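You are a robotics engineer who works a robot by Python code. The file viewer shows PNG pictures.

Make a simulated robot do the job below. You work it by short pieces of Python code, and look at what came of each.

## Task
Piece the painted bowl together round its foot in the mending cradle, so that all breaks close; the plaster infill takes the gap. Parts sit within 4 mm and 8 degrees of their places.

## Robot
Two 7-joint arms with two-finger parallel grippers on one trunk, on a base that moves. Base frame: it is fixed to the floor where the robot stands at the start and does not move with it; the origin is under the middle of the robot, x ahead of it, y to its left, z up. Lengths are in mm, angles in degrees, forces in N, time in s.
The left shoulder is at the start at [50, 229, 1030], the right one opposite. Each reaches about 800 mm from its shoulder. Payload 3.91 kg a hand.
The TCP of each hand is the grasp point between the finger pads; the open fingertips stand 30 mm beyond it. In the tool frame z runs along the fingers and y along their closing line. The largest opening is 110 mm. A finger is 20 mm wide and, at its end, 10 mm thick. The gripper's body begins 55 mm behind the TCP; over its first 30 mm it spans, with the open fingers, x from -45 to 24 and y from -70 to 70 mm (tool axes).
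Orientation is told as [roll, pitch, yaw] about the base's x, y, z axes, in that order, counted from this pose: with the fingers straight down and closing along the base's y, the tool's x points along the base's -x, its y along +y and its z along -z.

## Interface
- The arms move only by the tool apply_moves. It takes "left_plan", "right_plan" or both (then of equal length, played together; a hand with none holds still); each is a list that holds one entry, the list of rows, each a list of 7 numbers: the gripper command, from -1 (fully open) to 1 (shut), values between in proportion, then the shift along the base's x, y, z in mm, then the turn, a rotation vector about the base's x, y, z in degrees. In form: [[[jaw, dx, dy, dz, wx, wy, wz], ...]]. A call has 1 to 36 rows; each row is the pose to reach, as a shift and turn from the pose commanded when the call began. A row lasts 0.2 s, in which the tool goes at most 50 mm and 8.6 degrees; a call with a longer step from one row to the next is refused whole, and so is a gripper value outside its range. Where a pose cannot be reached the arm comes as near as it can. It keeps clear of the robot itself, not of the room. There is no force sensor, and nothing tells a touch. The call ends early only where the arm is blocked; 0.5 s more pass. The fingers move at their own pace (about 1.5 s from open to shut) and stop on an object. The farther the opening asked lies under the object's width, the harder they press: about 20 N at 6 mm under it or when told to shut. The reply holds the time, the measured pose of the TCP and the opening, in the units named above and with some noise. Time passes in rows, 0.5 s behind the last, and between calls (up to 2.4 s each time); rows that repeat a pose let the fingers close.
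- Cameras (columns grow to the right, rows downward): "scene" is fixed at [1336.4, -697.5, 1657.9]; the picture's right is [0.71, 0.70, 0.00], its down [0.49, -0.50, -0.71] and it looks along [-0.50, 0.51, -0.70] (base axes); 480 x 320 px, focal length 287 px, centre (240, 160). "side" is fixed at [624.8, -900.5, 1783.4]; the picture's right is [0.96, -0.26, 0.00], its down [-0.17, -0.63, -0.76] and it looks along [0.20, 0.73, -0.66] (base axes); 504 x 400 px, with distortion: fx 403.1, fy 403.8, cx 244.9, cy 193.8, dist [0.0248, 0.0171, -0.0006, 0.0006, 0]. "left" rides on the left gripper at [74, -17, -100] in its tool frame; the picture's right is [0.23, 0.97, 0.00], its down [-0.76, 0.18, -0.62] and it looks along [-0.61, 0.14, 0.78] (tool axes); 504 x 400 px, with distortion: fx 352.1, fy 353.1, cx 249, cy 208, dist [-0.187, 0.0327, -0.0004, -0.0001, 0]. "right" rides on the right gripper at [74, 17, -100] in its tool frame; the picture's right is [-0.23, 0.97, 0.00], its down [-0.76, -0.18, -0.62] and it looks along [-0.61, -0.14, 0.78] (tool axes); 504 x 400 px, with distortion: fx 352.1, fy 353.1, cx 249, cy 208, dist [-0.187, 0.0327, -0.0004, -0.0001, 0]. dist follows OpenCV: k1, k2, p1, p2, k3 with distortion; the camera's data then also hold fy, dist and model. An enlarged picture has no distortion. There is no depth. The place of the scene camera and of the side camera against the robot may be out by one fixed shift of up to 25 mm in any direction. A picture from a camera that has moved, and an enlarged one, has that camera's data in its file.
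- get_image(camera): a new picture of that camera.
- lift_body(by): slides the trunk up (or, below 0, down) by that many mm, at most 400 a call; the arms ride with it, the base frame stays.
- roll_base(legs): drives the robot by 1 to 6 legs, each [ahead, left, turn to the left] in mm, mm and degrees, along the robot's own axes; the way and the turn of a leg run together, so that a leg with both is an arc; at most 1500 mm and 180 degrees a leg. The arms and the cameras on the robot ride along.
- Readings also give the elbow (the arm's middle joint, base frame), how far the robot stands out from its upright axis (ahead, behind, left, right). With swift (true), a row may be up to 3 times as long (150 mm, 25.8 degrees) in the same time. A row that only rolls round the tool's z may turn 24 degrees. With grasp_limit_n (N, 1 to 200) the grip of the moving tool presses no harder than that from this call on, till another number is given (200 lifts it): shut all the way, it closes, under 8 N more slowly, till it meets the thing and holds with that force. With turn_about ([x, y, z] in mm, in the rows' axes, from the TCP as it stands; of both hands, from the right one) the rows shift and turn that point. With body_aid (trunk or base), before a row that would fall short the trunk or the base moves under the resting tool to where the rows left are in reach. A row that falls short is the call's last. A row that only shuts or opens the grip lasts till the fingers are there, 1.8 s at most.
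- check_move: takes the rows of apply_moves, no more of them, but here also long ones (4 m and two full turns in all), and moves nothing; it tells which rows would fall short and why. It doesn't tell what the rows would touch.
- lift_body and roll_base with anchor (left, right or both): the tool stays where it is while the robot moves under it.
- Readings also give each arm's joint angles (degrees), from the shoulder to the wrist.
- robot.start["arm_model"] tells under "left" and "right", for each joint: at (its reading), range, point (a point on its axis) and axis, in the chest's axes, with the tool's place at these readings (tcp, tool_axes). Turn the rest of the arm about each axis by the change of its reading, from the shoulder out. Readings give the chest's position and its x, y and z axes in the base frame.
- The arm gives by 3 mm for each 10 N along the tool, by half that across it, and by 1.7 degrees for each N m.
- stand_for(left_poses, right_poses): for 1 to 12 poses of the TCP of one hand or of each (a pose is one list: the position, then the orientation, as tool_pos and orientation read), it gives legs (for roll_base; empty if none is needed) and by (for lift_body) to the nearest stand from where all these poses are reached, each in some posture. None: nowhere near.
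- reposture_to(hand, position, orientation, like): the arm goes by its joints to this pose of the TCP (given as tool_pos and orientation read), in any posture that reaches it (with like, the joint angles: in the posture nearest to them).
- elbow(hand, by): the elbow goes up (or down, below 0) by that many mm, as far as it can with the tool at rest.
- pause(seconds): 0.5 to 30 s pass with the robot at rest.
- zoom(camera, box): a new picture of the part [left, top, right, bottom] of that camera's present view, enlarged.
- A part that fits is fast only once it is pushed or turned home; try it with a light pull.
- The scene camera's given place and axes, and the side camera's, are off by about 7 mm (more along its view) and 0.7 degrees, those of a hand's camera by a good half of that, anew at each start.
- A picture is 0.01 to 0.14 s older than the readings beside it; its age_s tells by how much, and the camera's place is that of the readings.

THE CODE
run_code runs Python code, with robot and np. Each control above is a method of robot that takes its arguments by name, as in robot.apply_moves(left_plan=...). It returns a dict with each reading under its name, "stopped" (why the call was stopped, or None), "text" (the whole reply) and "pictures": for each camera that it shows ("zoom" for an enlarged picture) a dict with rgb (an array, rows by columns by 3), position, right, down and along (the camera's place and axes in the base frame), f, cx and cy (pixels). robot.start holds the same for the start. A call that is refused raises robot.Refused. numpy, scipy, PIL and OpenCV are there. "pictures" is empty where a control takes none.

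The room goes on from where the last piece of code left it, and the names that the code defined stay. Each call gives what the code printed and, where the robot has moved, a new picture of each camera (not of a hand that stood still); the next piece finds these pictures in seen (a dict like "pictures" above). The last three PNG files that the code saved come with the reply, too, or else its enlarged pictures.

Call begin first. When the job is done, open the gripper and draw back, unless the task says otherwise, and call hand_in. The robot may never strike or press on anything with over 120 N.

Request:
begin()

```text
The code runs in /workdir/runs/start0.
clock: 0.0
left_tool_pos: [321.8, 143.6, 1176.5]
left_orientation: [0.0, -0.2, 0.1]
left_opening: 110.0
left_joint angles: [-23.6, 146.7, 69.1, 95.2, 145.1, -104.8, 59.0]
left_elbow: [163.3, 383.1, 1274.5]
right_tool_pos: [371.0, -189.5, 1148.0]
right_orientation: [0.0, 0.1, 0.0]
right_opening: 110.0
right_joint angles: [133.2, 40.8, -89.1, 93.7, -52.9, 115.2, -118.3]
right_elbow: [227.1, -416.2, 1199.7]
trunk travel left (down, up): [-250.0, 253.0]
robot x, y, heading: [-0.6, 2.1, -0.0]
stands out: [417.0, 295.0, 454.0, 479.0]
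chest position: [0.3, -0.5, 1030.7]
chest axes: [[1.0, 0.0, 0.0], [0.0, 1.0, 0.0], [0.0, 0.0, 1.0]]
at 0 s; pictures: scene, right, left, side
```

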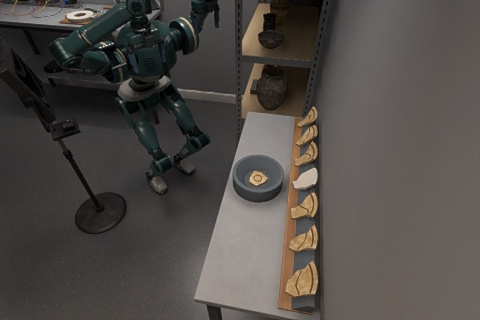

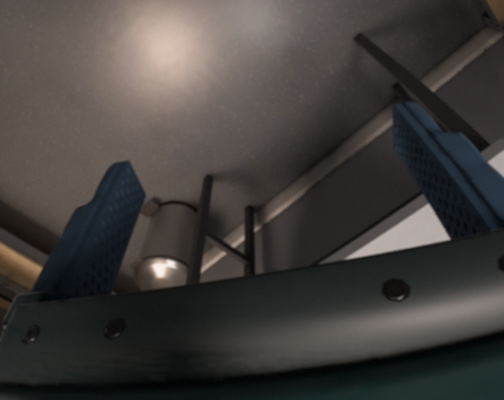

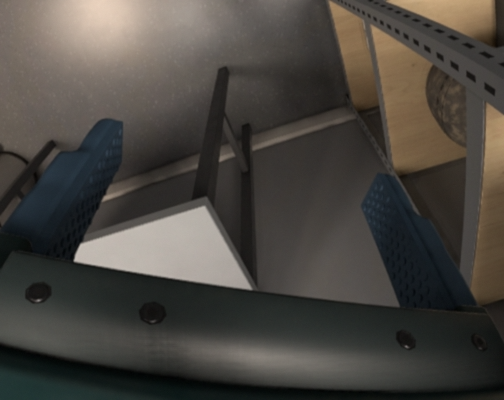

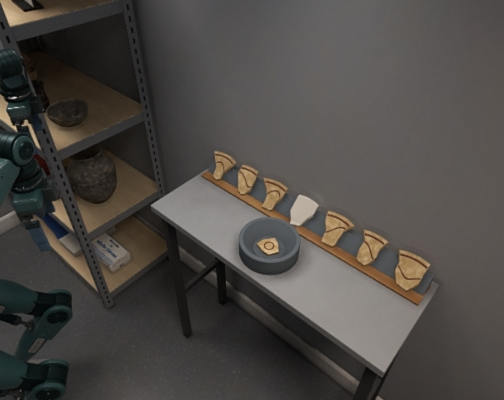

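```python
import json
print({k:(v if k not in('pictures',) else list(v.keys())) for k,v in robot.start.items()})
from PIL import Image
def save(p,name,scale=1):
    im=Image.fromarray(np.asarray(p['rgb'] if isinstance(p,dict) else p).astype(np.uint8))
    if scale!=1: im=im.resize((int(im.width*scale),int(im.height*scale)),Image.LANCZOS)
    im.save(name)
r=robot.zoom(camera='side',box=[190,130,450,310]); z=r['pictures']['zoom']; print(z['rgb'].shape,{k:v for k,v in z.items() if k!='rgb'}); save(z,'a.png')
r=robot.zoom(camera='scene',box=[200,90,360,320]); z=r['pictures']['zoom']; print(z['rgb'].shape,{k:v for k,v in z.items() if k!='rgb'}); save(z,'b.png')
r=robot.zoom(camera='side',box=[228,205,312,285]); z=r['pictures']['zoom']; save(z,'c.png')
```

```text
{'stopped': None, 'text': 'clock: 0.0\nleft_tool_pos: [321.8, 143.6, 1176.5]\nleft_orientation: [0.0, -0.2, 0.1]\nleft_opening: 110.0\nleft_joint angles: [-23.6, 146.7, 69.1, 95.2, 145.1, -104.8, 59.0]\nleft_elbow: [163.3, 383.1, 1274.5]\nright_tool_pos: [371.0, -189.5, 1148.0]\nright_orientation: [0.0, 0.1, 0.0]\nright_opening: 110.0\nright_joint angles: [133.2, 40.8, -89.1, 93.7, -52.9, 115.2, -118.3]\nright_elbow: [227.1, -416.2, 1199.7]\ntrunk travel left (down, up): [-250.0, 253.0]\nrobot x, y, heading: [-0.6, 2.1, -0.0]\nstands out: [417.0, 295.0, 454.0, 479.0]\nchest position: [0.3, -0.5, 1030.7]\nchest axes: [[1.0, 0.0, 0.0], [0.0, 1.0, 0.0], [0.0, 0.0, 1.0]]', 'clock': 0.0, 'left_tool_pos': [321.8, 143.6, 1176.5], 'left_orientation': [0.0, -0.2, 0.1], 'left_opening': 110.0, 'left_joint angles': [-23.6, 146.7, 69.1, 95.2, 145.1, -104.8, 59.0], 'left_elbow': [163.3, 383.1, 1274.5], 'right_tool_pos': [371.0, -189.5, 1148.0], 'right_orientation': [0.0, 0.1, 0.0], 'right_opening': 110.0, 'right_joint angles': [133.2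, 40.8, -89.1, 93.7, -52.9, 115.2, -118.3], 'right_elbow': [227.1, -416.2, 1199.7], 'trunk travel left (down, up)': [-250.0, 253.0], 'robot x, y, heading': [-0.6, 2.1, -0.0], 'stands out': [417.0, 295.0, 454.0, 479.0], 'chest position': [0.3, -0.5, 1030.7], 'chest axes': [[1.0, 0.0, 0.0], [0.0, 1.0, 0.0], [0.0, 0.0, 1.0]], 'pictures': ['scene', 'right', 'left', 'side'], 'arm_model': {'left': {'at': [-23.57, 146.68, 69.15, 95.23, 145.07, -104.84, 58.99], 'range': [[-66.0, 170.0], [-23.0, 147.0], [-147.0, 147.0], [2.0, 144.0], [-164.0, 164.0], [-115.0, 115.0], [-172.0, 172.0]], 'point': [[50.0, 164.6, 0.0], [50.0, 229.0, 0.0], [81.1, 280.1, 71.2], [164.2, 383.7, 244.0], [219.7, 313.7, 284.5], [321.5, 144.9, 336.9], [321.5, 144.9, 281.9]], 'axis': [[0.0, -1.0, 0.0], [0.9166, 0.0, -0.3998], [-0.3341, -0.5494, -0.7659], [0.7783, 0.2975, -0.5529], [-0.4989, 0.8277, -0.257], [-0.8564, -0.5163, -0.0005], [-0.0009, 0.0006, 1.0]], 'slides': [False, False, False, False, False, False, False], 'tcp': [321.7, 144.8, 146.9], 'tool_axes': [[-1.0, -0.0014, -0.0009], [-0.0014, 1.0, -0.0006], [0.0009, -0.0006, -1.0]]}, 'right': {'at': [133.21, 40.83, -89.07, 93.65, -52.87, 115.16, -118.31], 'range': [[-66.0, 170.0], [-23.0, 147.0], [-147.0, 147.0], [2.0, 144.0], [-164.0, 164.0], [-115.0, 115.0], [-172.0, 172.0]], 'point': [[50.0, -164.6, 0.0], [50.0, -229.0, 0.0], [101.3, -289.8, 48.2], [230.3, -416.6, 169.8], [283.1, -352.2, 221.5], [370.7, -189.7, 308.3], [370.7, -189.7, 253.3]], 'axis': [[0.0, -1.0, 0.0], [0.6846, 0.0, -0.7289], [0.5515, -0.6539, 0.518], [-0.6923, -0.0123, 0.7215], [0.4293, 0.7966, 0.4255], [-0.8803, 0.4744, 0.0], [0.0001, 0.0003, -1.0]], 'slides': [False, False, False, False, False, False, False], 'tcp': [370.7, -189.6, 118.3], 'tool_axes': [[-1.0, 0.0003, -0.0001], [0.0003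, 1.0, 0.0003], [0.0001, 0.0003, -1.0]]}}}
(396, 504, 3) {'position': array([ 624.8, -900.5, 1783.4]), 'right': array([ 0.9648, -0.263 ,  0.    ]), 'down': array([-0.1723, -0.632 , -0.7556]), 'along': array([ 0.1987,  0.7289, -0.6551]), 'f': 786.8, 'cx': 107.0, 'cy': 146.7, 'age_s': 0.125}
(320, 480, 3) {'position': array([1336.4, -697.5, 1657.9]), 'right': array([0.7129, 0.7013, 0.    ]), 'down': array([ 0.4936, -0.5018, -0.7103]), 'along': array([-0.4981,  0.5064, -0.7039]), 'f': 399.0, 'cx': 184.3, 'cy': 97.4, 'age_s': 0.126}
at 0 s; pictures: a.png, b.png, c.png
```

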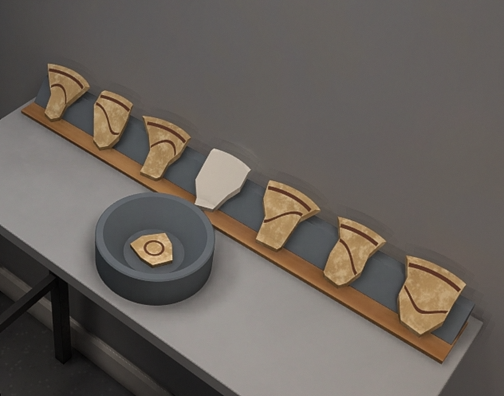

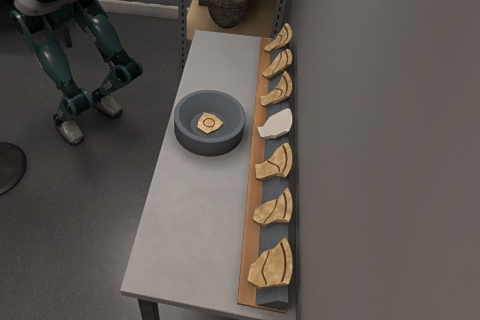

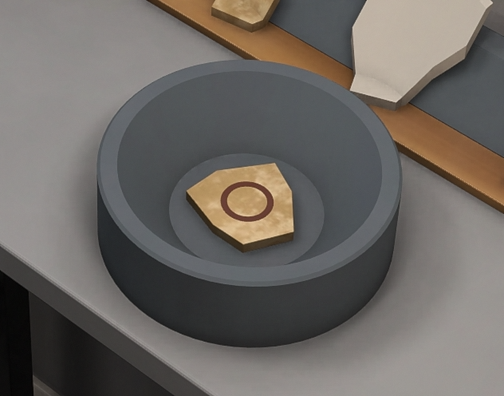

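```python
import cv2
from scipy.spatial.transform import Rotation as Rot
np.set_printoptions(precision=2,suppress=True,linewidth=150)
def camK(p):
    K=np.array([[p['f'],0,p['cx']],[0,p.get('fy',p['f']),p['cy']],[0,0,1.]])
    d=np.array(p.get('dist',[0,0,0,0,0]),float)
    R=np.array([p['right'],p['down'],p['along']],float)
    return K,d,R,np.array(p['position'],float)
def ray(p,uv):
    K,d,R,c=camK(p)
    uv=np.array(uv,float).reshape(-1,1,2)
    n=cv2.undistortPointsIter(uv,K,d,None,None,(3,50,1e-9)).reshape(-1,2)
    v=np.c_[n,np.ones(len(n))]@R
    return c,v/np.linalg.norm(v,axis=1,keepdims=True)
def proj(p,X):
    K,d,R,c=camK(p)
    X=(np.array(X,float).reshape(-1,3)-c)@R.T
    return cv2.projectPoints(X,np.zeros(3),np.zeros(3),K,d)[0].reshape(-1,2)
def tri(obs):
    A=np.zeros((3,3));b=np.zeros(3);rs=[]
    for p,uv in obs:
        c,v=ray(p,uv);v=v[0];M=np.eye(3)-np.outer(v,v);A+=M;b+=M@c;rs.append((c,M))
    X=np.linalg.solve(A,b)
    return X,[float(np.linalg.norm(M@(X-c))) for c,M in rs]
def onz(p,uv,z):
    c,v=ray(p,uv); return c+v*((z-c[2])/v[:,2])[:,None]
S0=robot.start['pictures']
print({k:v for k,v in S0['side'].items() if k!='rgb'});print({k:v for k,v in S0['left'].items() if k!='rgb'})
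print('foot',tri([(S0['side'],(268,245.5)),(S0['scene'],(258,178))]))
print('cornerL',tri([(S0['side'],(151,207)),(S0['scene'],(248,112))]))
print('cornerR',tri([(S0['side'],(383,373)),(S0['scene'],(195,298))]))
print('plaster',tri([(S0['side'],(304,209)),(S0['scene'],(306,179))]))
print('s1',tri([(S0['side'],(223,164)),(S0['scene'],(308,117))]))
print('s7',tri([(S0['side'],(411,270)),(S0['scene'],(303,280))]))
for n,b in zip('abc',[[205,140,295,212],[280,185,370,257],[350,220,440,292]]):
    save(robot.zoom(camera='side',box=b)['pictures']['zoom'],n+'.png',1.5)
```

```text
{'position': array([ 624.8, -900.5, 1783.4]), 'right': array([ 0.96, -0.26,  0.  ]), 'down': array([-0.17, -0.63, -0.76]), 'along': array([ 0.2 ,  0.73, -0.66]), 'f': 403.1, 'cx': 244.9, 'cy': 193.8, 'fy': 403.8, 'dist': array([ 0.02,  0.02, -0.  ,  0.  ,  0.  ]), 'model': 'radial', 'age_s': 0.125}
{'position': array([ 248. ,  128.8, 1277. ]), 'right': array([-0.23,  0.97, -0.  ]), 'down': array([0.76, 0.18, 0.62]), 'along': array([ 0.61,  0.14, -0.78]), 'f': 352.1, 'cx': 249.0, 'cy': 208.0, 'fy': 353.1, 'dist': array([-0.19,  0.03, -0.  , -0.  ,  0.  ]), 'model': 'radial', 'age_s': 0.017}
foot (array([ 899.96, -157.14,  890.12]), [6.703997666686396, 6.703997666686255])
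cornerL (array([583.04, 123.64, 874.58]), [3.010618521662595, 3.010618521662574])
cornerR (array([1048.36, -570.41,  857.3 ]), [8.826436862299383, 8.8264368622994])
plaster (array([1041.33,  -73.23,  927.44]), [5.389071058653546, 5.3890710586535695])
s1 (array([848.69, 209.2 , 937.58]), [2.9650596244626537, 2.9650596244622784])
s7 (array([1235.35, -358.78,  916.04]), [4.580756861939222, 4.580756861939119])
at 0 s; pictures: a.png, b.png, c.png
```

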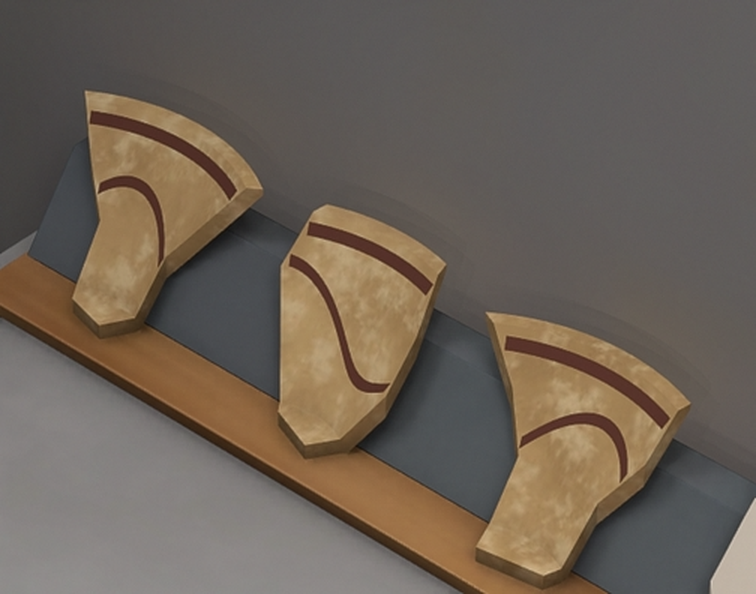

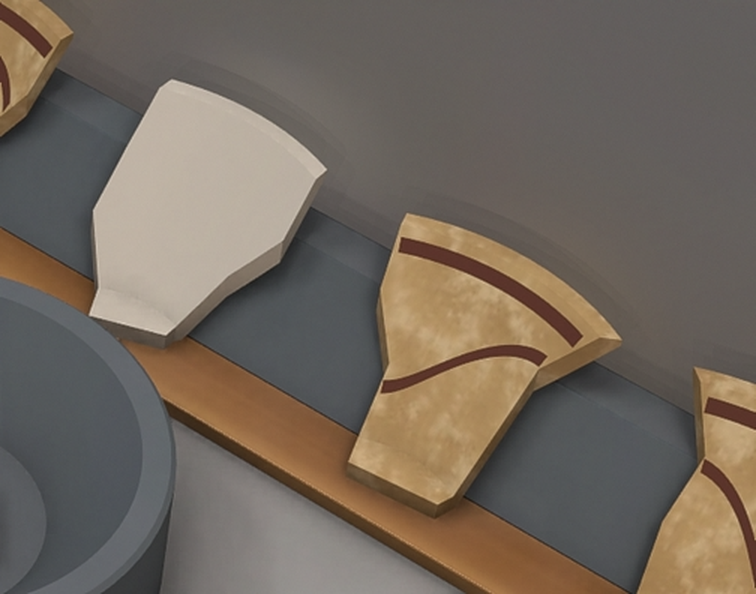

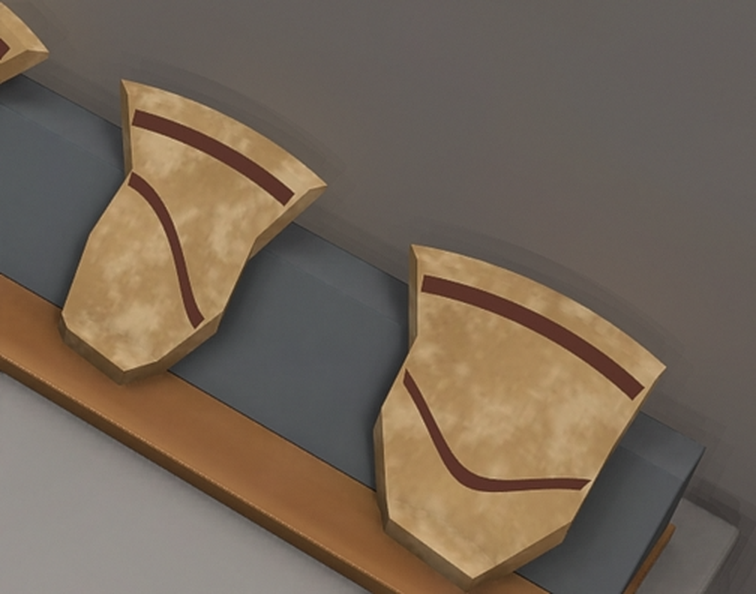

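```python
sc=S0['scene'];sd=S0['side']
print('stand base',onz(sc,[(100,213),(75,215),(126,205),(105,232),(100,193)],15))
print('feet',onz(sc,[(160,191),(150,176),(192,172),(178,160)],20))
print('shelf leg',onz(sd,[(108,305)],0), 'table leg',onz(sd,[(187,336),(222,303)],0))
print('table corners',onz(sd,[(151,207),(383,373),(437,284),(207,170)],865))
print('table corners',onz(sc,[(248,112),(195,298),(320,316)],865))
save(robot.zoom(camera='scene',box=[0,0,300,250])['pictures']['zoom'],'a.png',2)
save(robot.zoom(camera='side',box=[0,0,504,400])['pictures']['zoom'],'b.png',2)
```

```text
stand base [[-148.67 -557.48   15.  ]
 [-254.74 -684.74   15.  ]
 [ -82.26 -397.72   15.  ]
 [  14.63 -604.1    15.  ]
 [-314.34 -475.45   15.  ]]
feet [[ -13.98 -159.47   20.  ]
 [-193.13 -128.63   20.  ]
 [   4.    124.06   20.  ]
 [-181.36  127.94   20.  ]]
shelf leg [[263.22 432.47   0.  ]] table leg [[624.81 154.96   0.  ]
 [826.99 289.26   0.  ]]
table corners [[ 582.3   139.02  865.  ]
 [1043.54 -564.19  865.  ]
 [1312.9  -381.88  865.  ]
 [ 802.52  289.06  865.  ]]
table corners [[ 576.21  129.29  865.  ]
 [1054.05 -580.14  865.  ]
 [1314.15 -385.51  865.  ]]
at 0 s; pictures: a.png, b.png
```

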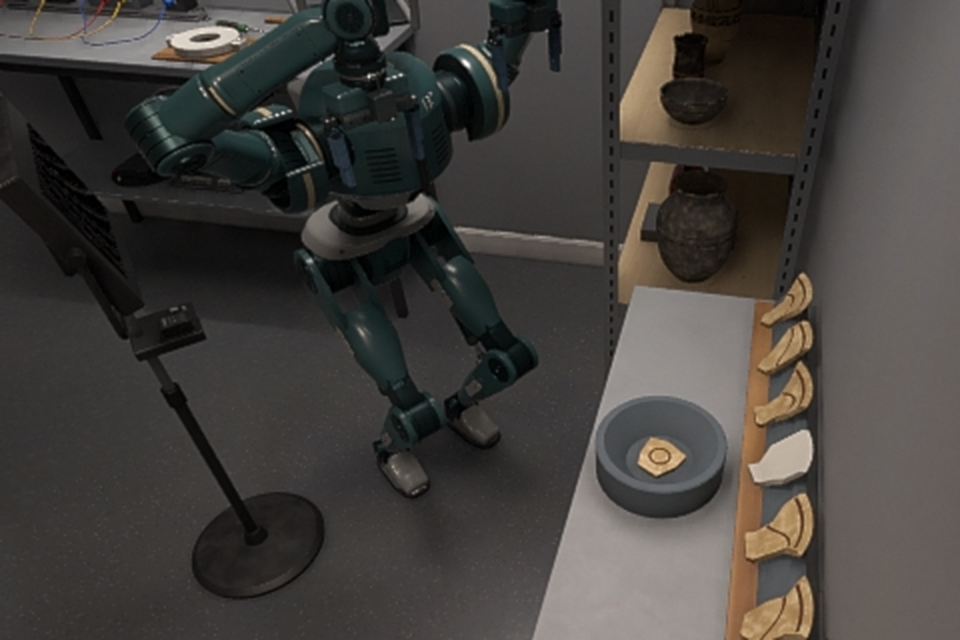

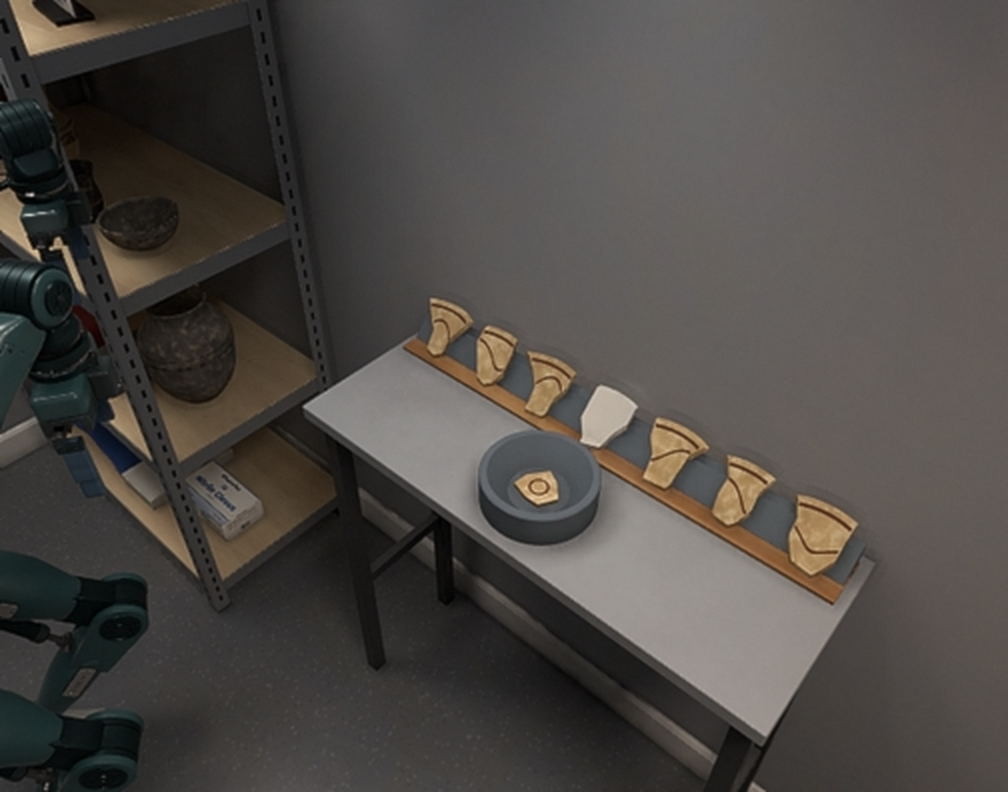

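```python
def show(r):
    print({k:r[k] for k in r if k not in ('pictures','text','arm_model')})
r=robot.roll_base(legs=[[60,-100,0],[240,-200,0],[0,0,33.9]]); show(r)
```

```text
{'stopped': None, 'clock': 5.2, 'left_tool_pos': [491.0, 2.7, 1177.6], 'left_orientation': [0.0, 0.0, 33.0], 'left_opening': 110.0, 'left_joint angles': [-23.6, 146.7, 69.1, 95.2, 145.1, -104.8, 59.0], 'left_elbow': [227.8, 117.7, 1277.5], 'right_tool_pos': [713.7, -250.6, 1148.4], 'right_orientation': [0.0, 0.0, 32.9], 'right_opening': 110.0, 'right_joint angles': [133.2, 40.8, -89.1, 93.6, -52.9, 115.2, -118.3], 'right_elbow': [720.7, -517.5, 1197.7], 'trunk travel left (down, up)': [-250.0, 253.0], 'robot x, y, heading': [298.3, -293.0, 32.9], 'stands out': [417.0, 295.0, 454.0, 479.0], 'chest position': [299.9, -294.1, 1028.9], 'chest axes': [[0.8391, 0.544, 0.0], [-0.544, 0.8391, 0.0001], [0.0001, -0.0001, 1.0]]}
at 5 s; pictures: scene, right, left, side
```

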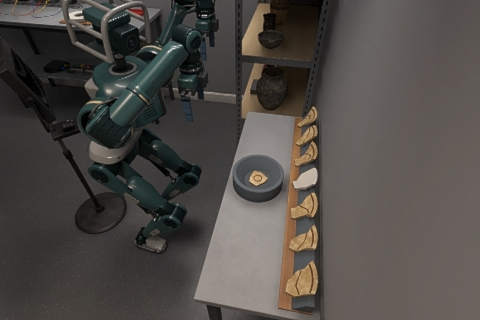

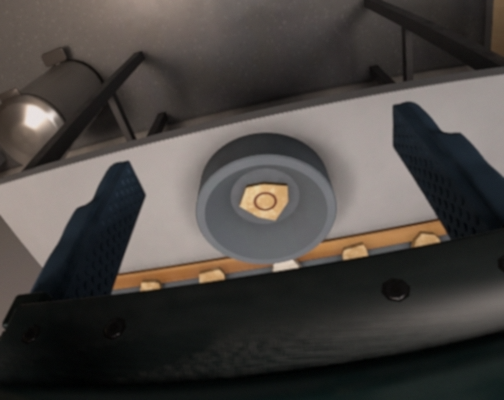

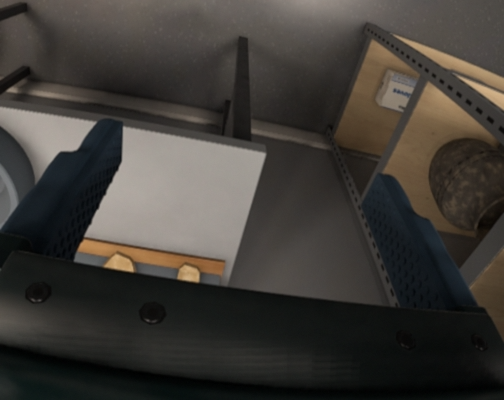

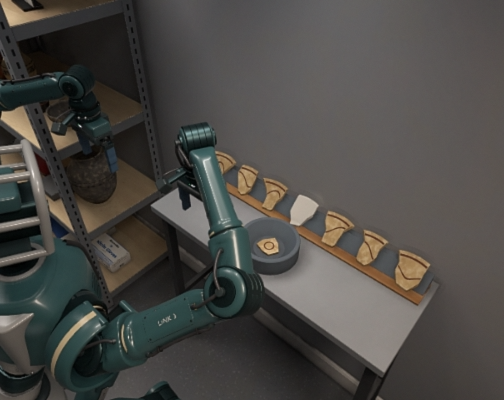

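```python
R0=np.diag([-1.,1,-1])
def o2R(o): return Rot.from_euler('xyz',o,degrees=True).as_matrix()@R0
def R2o(R): return Rot.from_matrix(R@R0.T).as_euler('xyz',degrees=True)
LAST=dict(r)
def upd(r):
    for k in r:
        if k not in('pictures','text'): LAST[k]=r[k]
    return r
def pose(h): return np.array(LAST[h+'_tool_pos'],float),o2R(LAST[h+'_orientation'])
AM=robot.start['arm_model']
def fk_chest(h,q,full=False):
    m=AM[h];R=np.eye(3);t=np.zeros(3);pts=[];axs=[]
    for i in range(7):
        a=np.array(m['axis'][i]);a=a/np.linalg.norm(a);p=np.array(m['point'][i])
        pts.append(R@p+t);axs.append(R@a)
        Ri=Rot.from_rotvec(a*np.radians(q[i]-m['at'][i])).as_matrix()
        t=t+R@(p-Ri@p);R=R@Ri
    P=R@np.array(m['tcp'])+t;Rt=R@np.array(m['tool_axes']).T
    return (P,Rt,np.array(pts),np.array(axs)) if full else (P,Rt)
def chest(): return np.array(LAST['chest position']),np.array(LAST['chest axes']).T
for h in('left','right'):
    P,Rt=fk_chest(h,LAST[h+'_joint angles']);c,C=chest();print(c+C@P,pose(h)[0],R2o(C@Rt))
r=upd(robot.roll_base(legs=[[0,-200,0],[120,0,1.0]])); show(r)
```

```text
[ 491.36    2.45 1175.61] [ 491.     2.7 1177.6] [-0.07  0.   33.09]
[ 714.35 -251.52 1147.13] [ 713.7 -250.6 1148.4] [-0.03  0.02 32.89]
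{'stopped': None, 'clock': 8.7, 'left_tool_pos': [696.4, -99.4, 1176.7], 'left_orientation': [0.0, 0.1, 34.1], 'left_opening': 110.0, 'left_joint angles': [-23.6, 146.7, 69.1, 95.2, 145.1, -104.8, 59.0], 'left_elbow': [432.0, 9.1, 1273.6], 'right_tool_pos': [925.0, -349.8, 1147.8], 'right_orientation': [0.1, -0.1, 34.0], 'right_opening': 110.0, 'right_joint angles': [133.2, 40.8, -89.1, 93.7, -52.9, 115.2, -118.3], 'right_elbow': [934.1, -614.8, 1203.5], 'trunk travel left (down, up)': [-250.0, 253.0], 'robot x, y, heading': [511.0, -398.0, 34.1], 'stands out': [417.0, 295.0, 454.0, 479.0], 'chest position': [510.0, -398.4, 1029.8], 'chest axes': [[0.8291, 0.5591, -0.0002], [-0.5591, 0.8291, 0.0], [0.0002, 0.0001, 1.0]]}
at 9 s; pictures: scene, right, left, side
```

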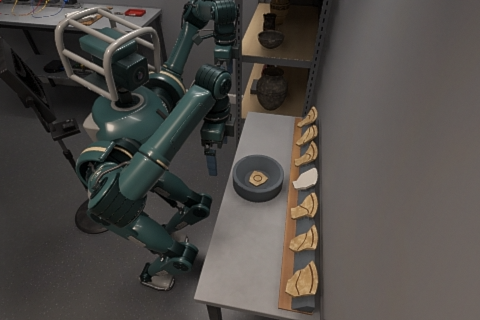

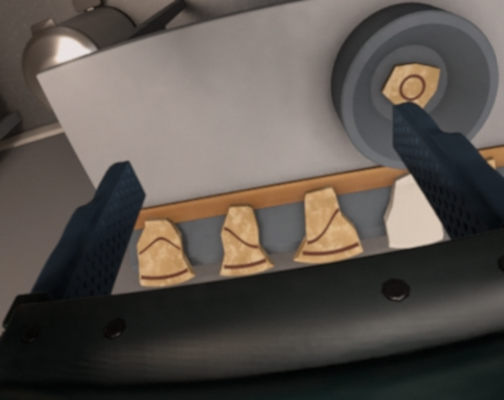

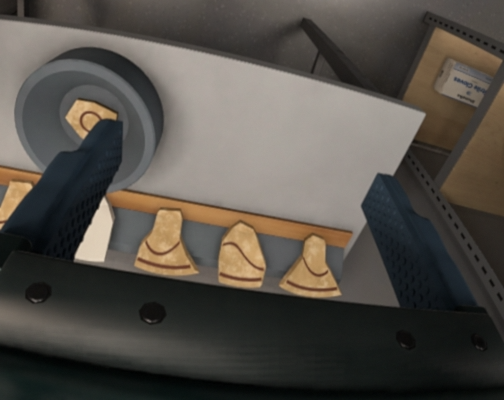

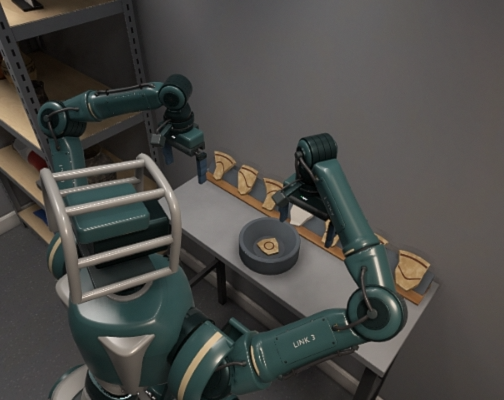

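```python
TH=np.radians(33.9); RB=Rot.from_euler('z',TH).as_matrix(); OB=np.array([900.,-157,0])
def toB(X): return (np.array(X,float)-OB)@RB
def fromB(X): return np.array(X,float)@RB.T+OB
print('table',toB(onz(sd,[(151,207),(383,373),(437,284),(207,170)],865)))
z=robot.zoom(camera='left',box=[300,0,504,160])['pictures']['zoom'];save(z,'a.png',2)
save(S0['side']['rgb'][240:400,130:400],'b.png',4)
def rows_to(h,P,R,jaw,step=35,astep=6.5,P0=None,Ra=None,n=None):
    if P0 is None: P0,Ra=pose(h)
    d=np.array(P)-P0;w=Rot.from_matrix(R@Ra.T).as_rotvec(degrees=True)
    if n is None: n=int(max(1,np.ceil(np.linalg.norm(d)/step),np.ceil(np.linalg.norm(w)/astep)))
    return [[float(jaw)]+[float(x) for x in np.r_[d*(i+1)/n,w*(i+1)/n]] for i in range(n)]
JAW={'left':-1.,'right':-1.}
def goto(h,P,R,jaw=None,step=35,astep=6.5,check=True,**kw):
    if jaw is None: jaw=JAW[h]
    rows=rows_to(h,P,R,jaw,step,astep)
    assert len(rows)<=36
    r=upd(robot.apply_moves(**{h+'_plan':[rows]},**kw));JAW[h]=jaw
    p,Rr=pose(h);e=np.linalg.norm(p-P);ea=np.degrees(Rot.from_matrix(Rr@R.T).magnitude())
    if r['stopped'] or e>3 or ea>2: print('!!',h,r['stopped'],'err',p-P,ea)
    return r
r=upd(robot.lift_body(by=200));show(r)
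print(robot.check_move(left_plan=[[[-1,100,50,-300,0,0,0]]]))
```

```text
table [[ -98.6   422.89  865.  ]
 [-107.96 -418.03  865.  ]
 [ 217.29 -416.94  865.  ]
 [ 167.88  424.6   865.  ]]
{'stopped': None, 'clock': 11.6, 'left_tool_pos': [697.0, -99.3, 1376.2], 'left_orientation': [0.0, 0.1, 34.1], 'left_opening': 110.0, 'left_joint angles': [-23.4, 146.9, 69.0, 94.8, 145.2, -105.1, 58.8], 'left_elbow': [433.1, 8.9, 1472.1], 'right_tool_pos': [924.4, -349.2, 1346.9], 'right_orientation': [0.1, -0.1, 34.0], 'right_opening': 110.0, 'right_joint angles': [133.3, 40.7, -88.9, 93.2, -52.8, 115.5, -118.4], 'right_elbow': [936.5, -613.8, 1395.4], 'trunk travel left (down, up)': [-450.0, 53.0], 'robot x, y, heading': [511.5, -397.7, 34.1], 'stands out': [417.0, 295.0, 453.0, 478.0], 'chest position': [511.4, -398.5, 1226.5], 'chest axes': [[0.8291, 0.5591, -0.0002], [-0.5591, 0.8291, 0.0], [0.0002, 0.0001, 1.0]]}
{'stopped': None, 'text': 'every row is in reach', 'every row is in reach': '', 'pictures': {}}
at 12 s; pictures: scene, right, left, side, a.png, b.png
```

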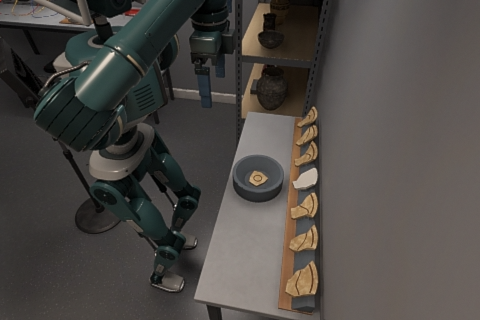

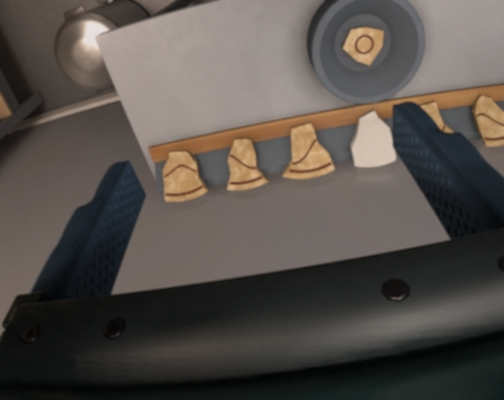

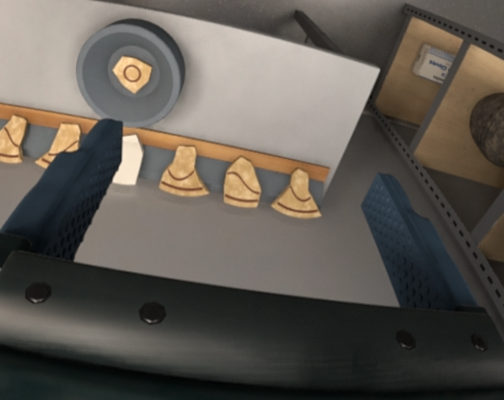

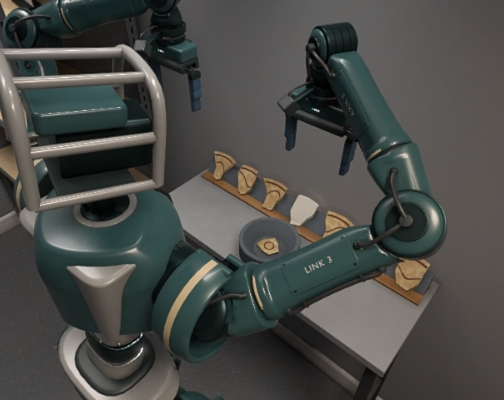

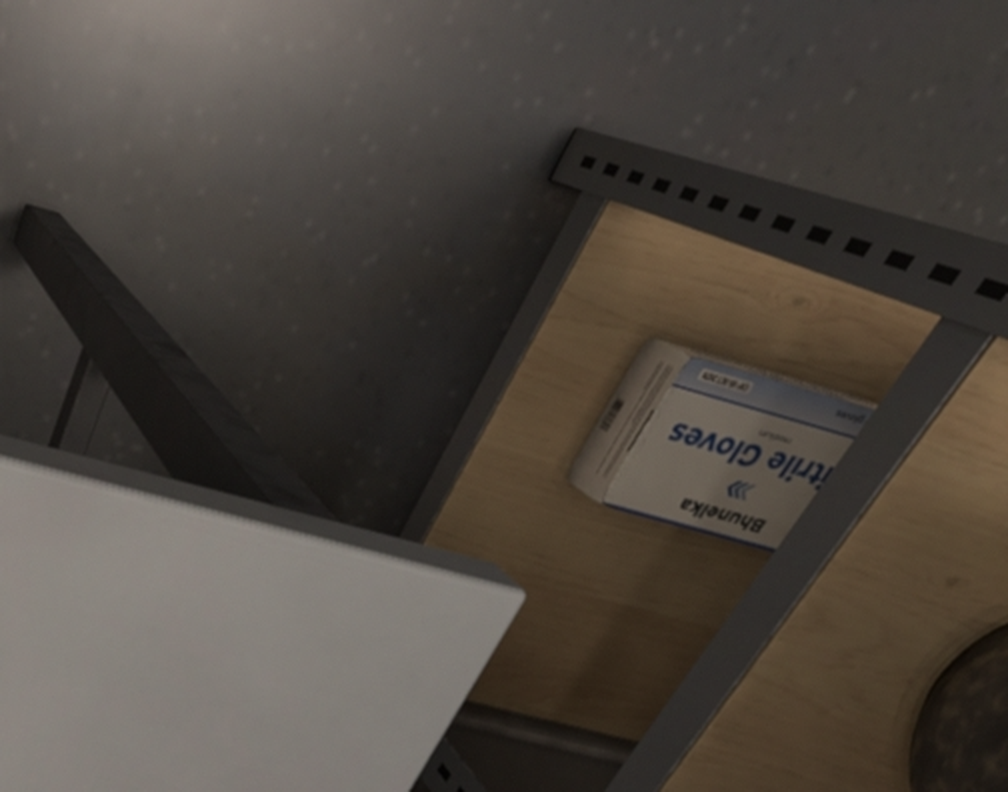

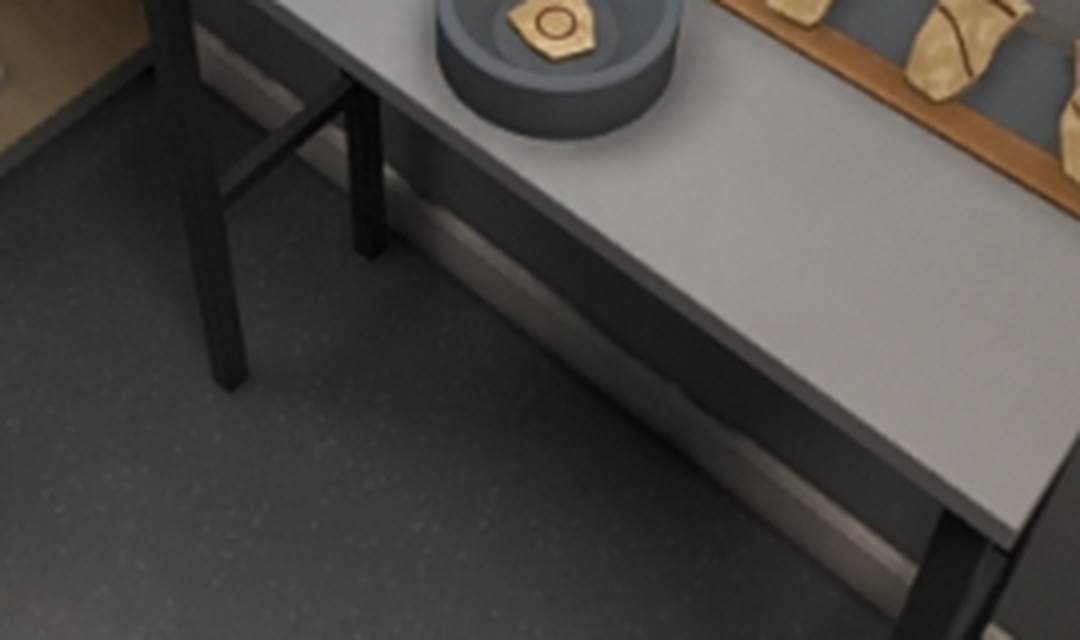

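```python
print('wall base',toB(onz(sd,[(227.5,300),(352.5,395.5),(290,347.5),(180,264.5)],0)))
print(toB(pose('left')[0]),toB(pose('right')[0]))
Rdown=RB@R0
def Rb(roll=0,pitch=0,yaw=0): return RB@o2R([roll,pitch,yaw])
CAM={'left':np.array([74,-17,-100.]),'right':np.array([74,17,-100.])}
r=goto('left',fromB([20,230,1060]),Rb());show(r)
r=goto('right',fromB([20,-230,1060]),Rb());show(r)
```

```text
wall base [[ 220.    401.93    0.  ]
 [ 221.57 -321.35    0.  ]
 [ 221.27    5.06    0.  ]
 [ 216.69  761.65    0.  ]]
[-136.31  161.11 1376.2 ] [ -86.95 -173.14 1346.9 ]
{'stopped': None, 'clock': 14.3, 'left_tool_pos': [789.4, 45.1, 1059.9], 'left_orientation': [0.1, 0.0, 34.0], 'left_opening': 110.0, 'left_joint angles': [-58.5, 142.1, 49.8, 98.1, 113.1, -68.8, 47.2], 'left_elbow': [508.5, 93.4, 1350.9], 'right_tool_pos': [924.8, -348.5, 1348.0], 'right_orientation': [0.1, -0.1, 34.0], 'right_opening': 110.0, 'right_joint angles': [133.2, 40.8, -89.0, 93.5, -52.9, 115.3, -118.3], 'right_elbow': [933.3, -616.2, 1400.5], "left joints allow a turn about the tool's z of": [220.0, -120.0], 'trunk travel left (down, up)': [-450.0, 53.0], 'robot x, y, heading': [511.5, -397.7, 34.1], 'stands out': [527.0, 295.0, 482.0, 479.0], 'chest position': [510.9, -397.8, 1229.2], 'chest axes': [[0.8291, 0.5591, 0.0], [-0.5591, 0.8291, -0.0001], [0.0, 0.0, 1.0]]}
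!! right None err [-1.88 -0.45 -2.4 ] 0.17325543476926475
{'stopped': None, 'clock': 16.7, 'left_tool_pos': [788.9, 45.2, 1059.9], 'left_orientation': [0.0, -0.1, 34.1], 'left_opening': 110.0, 'left_joint angles': [-58.6, 142.1, 49.7, 98.3, 112.9, -68.6, 47.3], 'left_elbow': [512.0, 92.7, 1350.7], 'right_tool_pos': [1043.0, -337.2, 1057.6], 'right_orientation': [0.1, -0.1, 34.0], 'right_opening': 110.0, 'right_joint angles': [107.9, 48.9, -111.1, 98.9, -79.4, 81.1, -133.0], 'right_elbow': [978.2, -626.0, 1290.4], "right joints allow a turn about the tool's z of": [310.0, -40.0], 'trunk travel left (down, up)': [-450.0, 53.0], 'robot x, y, heading': [511.4, -397.7, 34.1], 'stands out': [527.0, 295.0, 482.0, 521.0], 'chest position': [511.6, -398.8, 1230.6], 'chest axes': [[0.8291, 0.5591, 0.0002], [-0.5591, 0.8291, 0.0], [-0.0001, -0.0001, 1.0]]}
at 17 s; pictures: scene, right, left, side
```

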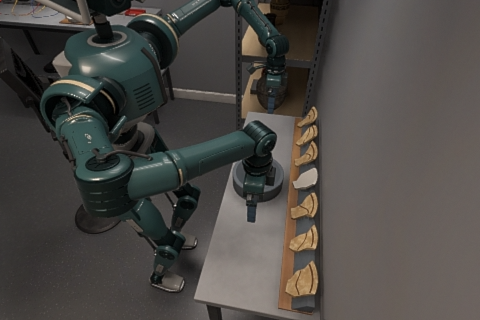

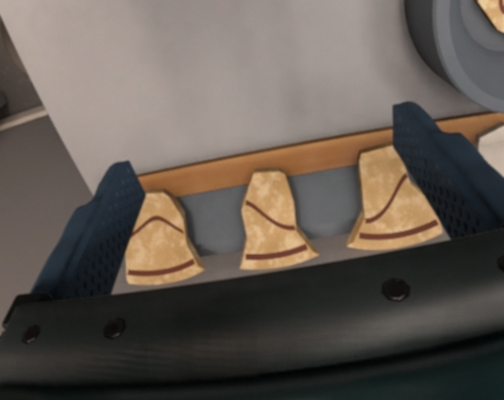

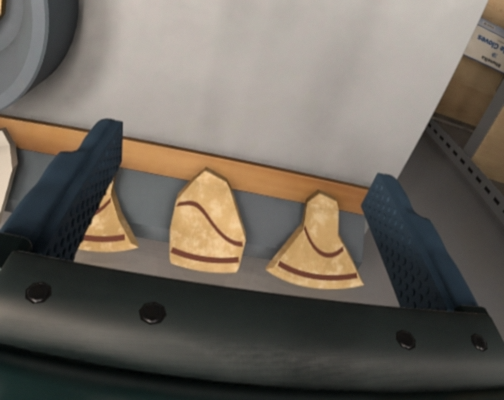

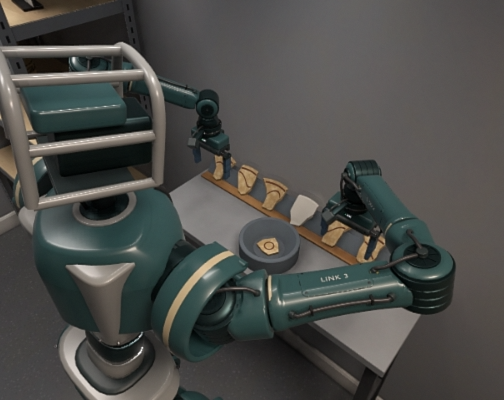

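```python
import pickle,time
VIEWS=[]
def shot(h,XB,size,tag=None,base=None):
    """zoom of camera h centred on bench point XB, covering size mm in height"""
    p=base if base is not None else robot.get_image(camera=h)['pictures'][h]
    X=fromB(XB);uv=proj(p,X)[0];d=np.linalg.norm(X-np.array(p['position']))
    hh=p['f']*size/d/2;ww=hh*p['rgb'].shape[1]/p['rgb'].shape[0]
    H,W=p['rgb'].shape[:2]
    u=np.clip(uv[0],ww,W-ww);v=np.clip(uv[1],hh,H-hh)
    r=robot.zoom(camera=h,box=[float(u-ww),float(v-hh),float(u+ww),float(v+hh)])
    z=r['pictures']['zoom'];z['cam']=h;z['tag']=tag
    if h in JAW: z['tcp']=pose(h)
    z['id']=len(VIEWS);VIEWS.append(z);return z
def sheet(zs,name,cols=3,rot=False,scale=1):
    ims=[np.asarray(z['rgb'] if isinstance(z,dict) else z) for z in zs]
    H=max(i.shape[0] for i in ims);W=max(i.shape[1] for i in ims)
    rows=(len(ims)+cols-1)//cols;o=np.zeros((rows*H,cols*W,3),np.uint8)
    for k,i in enumerate(ims):
        i=i[::-1,::-1] if rot else i
        i=np.ascontiguousarray(i).copy()
        if isinstance(zs[k],dict) and 'id' in zs[k]: cv2.putText(i,str(zs[k]['id']),(4,18),0,0.6,(0,255,0),2)
        o[k//cols*H:k//cols*H+i.shape[0],k%cols*W:k%cols*W+i.shape[1]]=i
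    save(o,name,scale)
SB=[345,230,115,0,-115,-230,-345]
r=robot.get_image(camera='left');print(r.keys())
zs=[shot('left',[165,SB[0],930],130,0),shot('left',[165,SB[1],930],130,1),shot('right',[165,SB[5],930],130,5),shot('right',[165,SB[6],930],130,6)]
sheet(zs,'a.png',2,scale=1.3)
for z in zs: print({k:v for k,v in z.items() if k!='rgb'})
```

```text
dict_keys(['stopped', 'text', 'taken', 'pictures'])
{'position': array([ 738.2,  -10. , 1159.3]), 'right': array([-0.73,  0.68, -0.  ]), 'down': array([0.53, 0.57, 0.62]), 'along': array([ 0.42,  0.46, -0.78]), 'f': 977.9, 'cx': 3.6, 'cy': 53.3, 'age_s': 0.041, 'cam': 'left', 'tag': 0, 'tcp': (array([ 788.9,   45.2, 1059.9]), array([[-0.83, -0.56,  0.  ],
       [-0.56,  0.83,  0.  ],
       [-0.  ,  0.  , -1.  ]])), 'id': 0}
{'position': array([ 738.2,  -10. , 1159.3]), 'right': array([-0.73,  0.68, -0.  ]), 'down': array([0.53, 0.57, 0.62]), 'along': array([ 0.42,  0.46, -0.78]), 'f': 929.4, 'cx': 354.0, 'cy': 118.8, 'age_s': 0.041, 'cam': 'left', 'tag': 1, 'tcp': (array([ 788.9,   45.2, 1059.9]), array([[-0.83, -0.56,  0.  ],
       [-0.56,  0.83,  0.  ],
       [-0.  ,  0.  , -1.  ]])), 'id': 1}
{'position': array([ 972. , -364.2, 1157.3]), 'right': array([-0.36,  0.93,  0.  ]), 'down': array([0.73, 0.28, 0.62]), 'along': array([ 0.58,  0.22, -0.78]), 'f': 930.1, 'cx': 150.6, 'cy': 104.2, 'age_s': 0.031, 'cam': 'right', 'tag': 5, 'tcp': (array([1043. , -337.2, 1057.6]), array([[-0.83, -0.56,  0.  ],
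       [-0.56,  0.83,  0.  ],
       [-0.  ,  0.  , -1.  ]])), 'id': 2}
{'position': array([ 972. , -364.2, 1157.3]), 'right': array([-0.36,  0.93,  0.  ]), 'down': array([0.73, 0.28, 0.62]), 'along': array([ 0.58,  0.22, -0.78]), 'f': 979.3, 'cx': 501.8, 'cy': 39.1, 'age_s': 0.031, 'cam': 'right', 'tag': 6, 'tcp': (array([1043. , -337.2, 1057.6]), array([[-0.83, -0.56,  0.  ],
       [-0.56,  0.83,  0.  ],
       [-0.  ,  0.  , -1.  ]])), 'id': 3}
at 17 s; pictures: a.png
```

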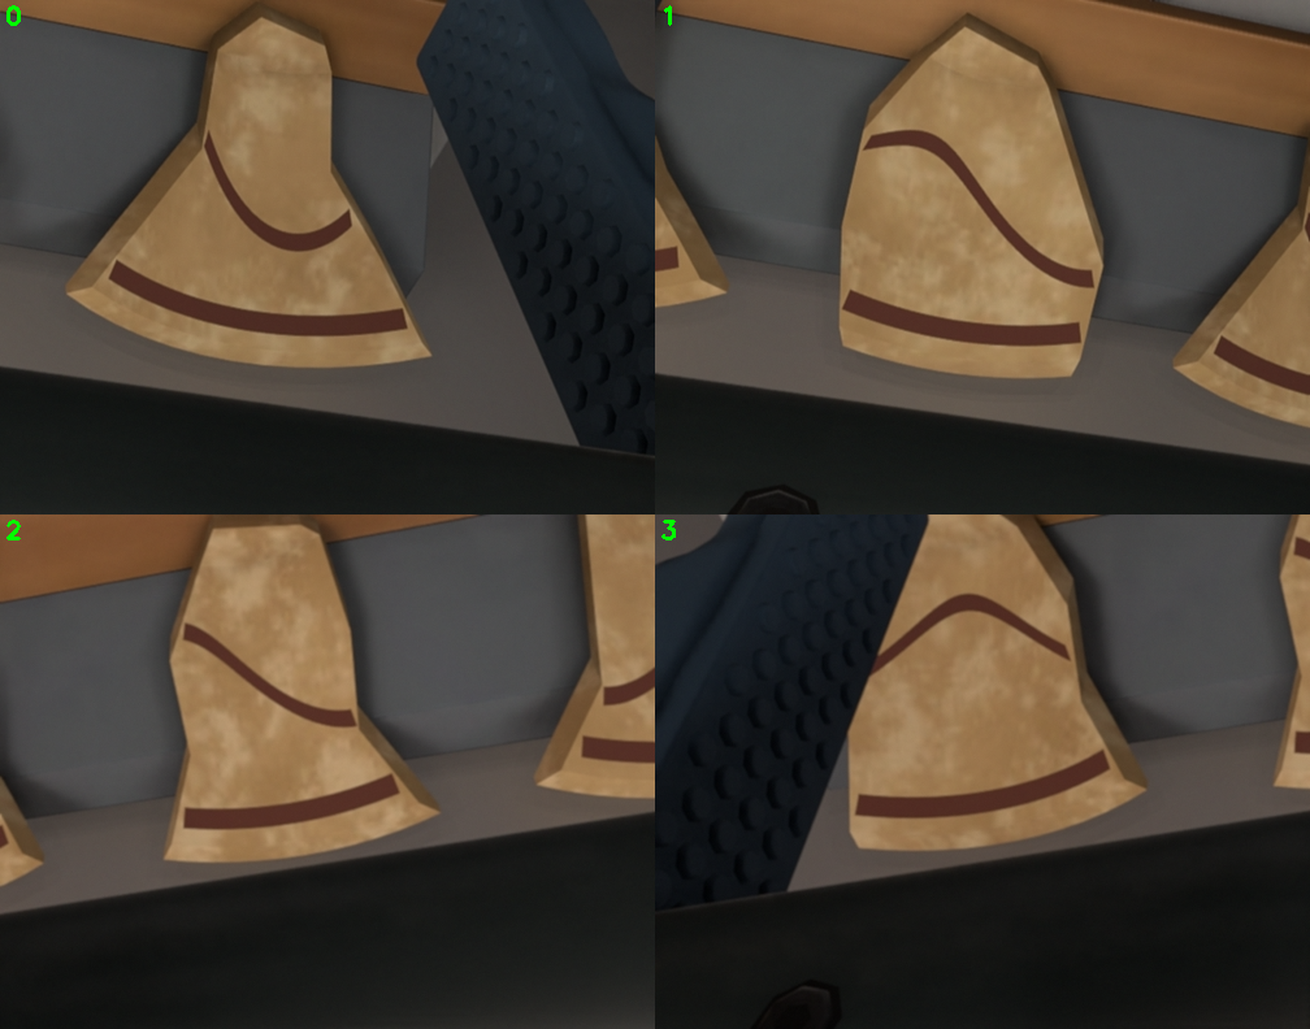

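```python
def unit(v): v=np.array(v,float);return v/np.linalg.norm(v)
CAMR={'left':np.array([[0.23,0.97,0],[-0.76,0.18,-0.62],[-0.61,0.14,0.78]]),'right':np.array([[-0.23,0.97,0],[-0.76,-0.18,-0.62],[-0.61,-0.14,0.78]])}
for h in CAMR:
    z=[v for v in VIEWS if v['cam']==h][0];P,R=z['tcp'];Rc=np.array([z['right'],z['down'],z['along']])
    print(h,(z['position']-P)@R,Rc@R)
    U,_,Vt=np.linalg.svd(Rc@R);CAMR[h]=U@Vt
def view_pose(h,TB,dist,az,el,up=12,yaw=None):
    """camera looks at bench point TB; az: heading of the view in bench frame, el: downward angle"""
    d=np.array([np.cos(np.radians(el))*np.cos(np.radians(az)),np.cos(np.radians(el))*np.sin(np.radians(az)),-np.sin(np.radians(el))])
    C=np.array(TB)-dist*d
    ang=np.radians(38-up); s=1 if h=='left' else -1
    vt=unit([-np.sin(ang),s*0.11,np.cos(ang)])   # tool-frame line of sight
    yt=unit(np.array([0,1.,0])-vt*vt[1]); Mt=np.c_[vt,yt,np.cross(vt,yt)]
    yw=np.array([-np.sin(np.radians(az if yaw is None else yaw)),np.cos(np.radians(az if yaw is None else yaw)),0]);yw=unit(yw-d*(yw@d));Mw=np.c_[d,yw,np.cross(d,yw)]
    R=Mw@Mt.T
    P=C-R@CAM[h]
    return fromB(P),RB@R
def chk(h,P,R):
    return robot.check_move(**{h+'_plan':[rows_to(h,P,R,JAW[h])]})['text']
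for h,i in(('left',0),('left',1),('left',2),('right',4),('right',5),('right',6)):
    for az,el in((0,35),(-35,50),(35,50),(0,70)):
        P,R=view_pose(h,[160,SB[i],925],270,az,el)
        print(h,i,az,el,toB(P),toB(P+30*R[:,2]),R2o(RB.T@R),chk(h,P,R)[:100])
```

```text
left [ 72.76 -17.28 -99.53] [[ 0.23  0.97 -0.  ]
 [-0.76  0.18 -0.62]
 [-0.61  0.14  0.78]]
right [ 73.79  17.49 -99.8 ] [[-0.23  0.97  0.  ]
 [-0.76 -0.18 -0.62]
 [-0.6  -0.14  0.78]]
left 0 0 35 [  52.95  348.52 1027.63] [  67.37  345.58 1001.49] [ -4.12 -29.1   -3.14] every row is in reach
left 0 -35 50 [  99.08  391.96 1051.84] [ 103.25  385.44 1022.86] [ -4.95 -14.12 -37.83] every row is in reach
left 0 35 50 [  95.04  303.82 1051.84] [ 102.59  305.5  1022.86] [ -4.95 -14.12  32.17] every row is in reach
left 0 0 70 [ 131.18  348.52 1070.47] [ 127.99  345.58 1040.79] [-5.93  5.86 -2.76] left hand would fall short: row 5 (row 5: joint 1, 2 at its end (1 is at the shoulder); short by 26.
left 1 0 35 [  52.95  233.52 1027.63] [  67.37  230.58 1001.49] [ -4.12 -29.1   -3.14] every row is in reach
left 1 -35 50 [  99.08  276.96 1051.84] [ 103.25  270.44 1022.86] [ -4.95 -14.12 -37.83] every row is in reach
left 1 35 50 [  95.04  188.82 1051.84] [ 102.59  190.5  1022.86] [ -4.95 -14.12  32.17] left hand would fall short: row 5, 6 (row 5: joint 1, 2 at its end (1 is at the shoulder); short by 
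left 1 0 70 [ 131.18  233.52 1070.47] [ 127.99  230.58 1040.79] [-5.93  5.86 -2.76] left hand would fall short: row 3, 4 (row 3: joint 1, 2 at its end (1 is at the shoulder); short by 
left 2 0 35 [  52.95  118.52 1027.63] [  67.37  115.58 1001.49] [ -4.12 -29.1   -3.14] left hand would fall short: row 5 (row 5: joint 1, 2 at its end (1 is at the shoulder); short by 26.
left 2 -35 50 [  99.08  161.96 1051.84] [ 103.25  155.44 1022.86] [ -4.95 -14.12 -37.83] left hand would fall short: row 6, 7 (row 6: joint 1, 2 at its end (1 is at the shoulder); short by 
left 2 35 50 [  95.04   73.82 1051.84] [ 102.59   75.5  1022.86] [ -4.95 -14.12  32.17] left hand would fall short: row 3, 4, 5, 6 (row 3: joint 1, 2 at its end (1 is at the shoulder); sho
left 2 0 70 [ 131.18  118.52 1070.47] [ 127.99  115.58 1040.79] [-5.93  5.86 -2.76] left hand would fall short: row 2, 3, 4, 5 (row 2: joint 1, 2 at its end (1 is at the shoulder); sho
right 4 0 35 [  52.95 -118.52 1027.63] [  67.37 -115.58 1001.49] [  4.12 -29.1    3.14] every row is in reach
right 4 -35 50 [  95.04  -73.82 1051.84] [ 102.59  -75.5  1022.86] [  4.95 -14.12 -32.17] every row is in reach
right 4 35 50 [  99.08 -161.96 1051.84] [ 103.25 -155.44 1022.86] [  4.95 -14.12  37.83] right hand would fall short: row 7 (row 7: joint 7 at its end (1 is at the shoulder); short by 6.0 m
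right 4 0 70 [ 131.18 -118.52 1070.47] [ 127.99 -115.58 1040.79] [5.93 5.86 2.76] every row is in reach
right 5 0 35 [  52.95 -233.52 1027.63] [  67.37 -230.58 1001.49] [  4.12 -29.1    3.14] every row is in reach
right 5 -35 50 [  95.04 -188.82 1051.84] [ 102.59 -190.5  1022.86] [  4.95 -14.12 -32.17] every row is in reach
right 5 35 50 [  99.08 -276.96 1051.84] [ 103.25 -270.44 1022.86] [  4.95 -14.12  37.83] right hand would fall short: row 6, 7 (row 6: joint 7 at its end (1 is at the shoulder); short by 14
right 5 0 70 [ 131.18 -233.52 1070.47] [ 127.99 -230.58 1040.79] [5.93 5.86 2.76] every row is in reach
right 6 0 35 [  52.95 -348.52 1027.63] [  67.37 -345.58 1001.49] [  4.12 -29.1    3.14] every row is in reach
right 6 -35 50 [  95.04 -303.82 1051.84] [ 102.59 -305.5  1022.86] [  4.95 -14.12 -32.17] every row is in reach
right 6 35 50 [  99.08 -391.96 1051.84] [ 103.25 -385.44 1022.86] [  4.95 -14.12  37.83] right hand would fall short: row 4, 5, 6, 7 (row 4: joint 7 at its end (1 is at the shoulder); short
right 6 0 70 [ 131.18 -348.52 1070.47] [ 127.99 -345.58 1040.79] [5.93 5.86 2.76] right hand would fall short: row 5 (row 5: joint 7 at its end (1 is at the shoulder); short by 8.0 m
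at 17 s; pictures: scene, side
```

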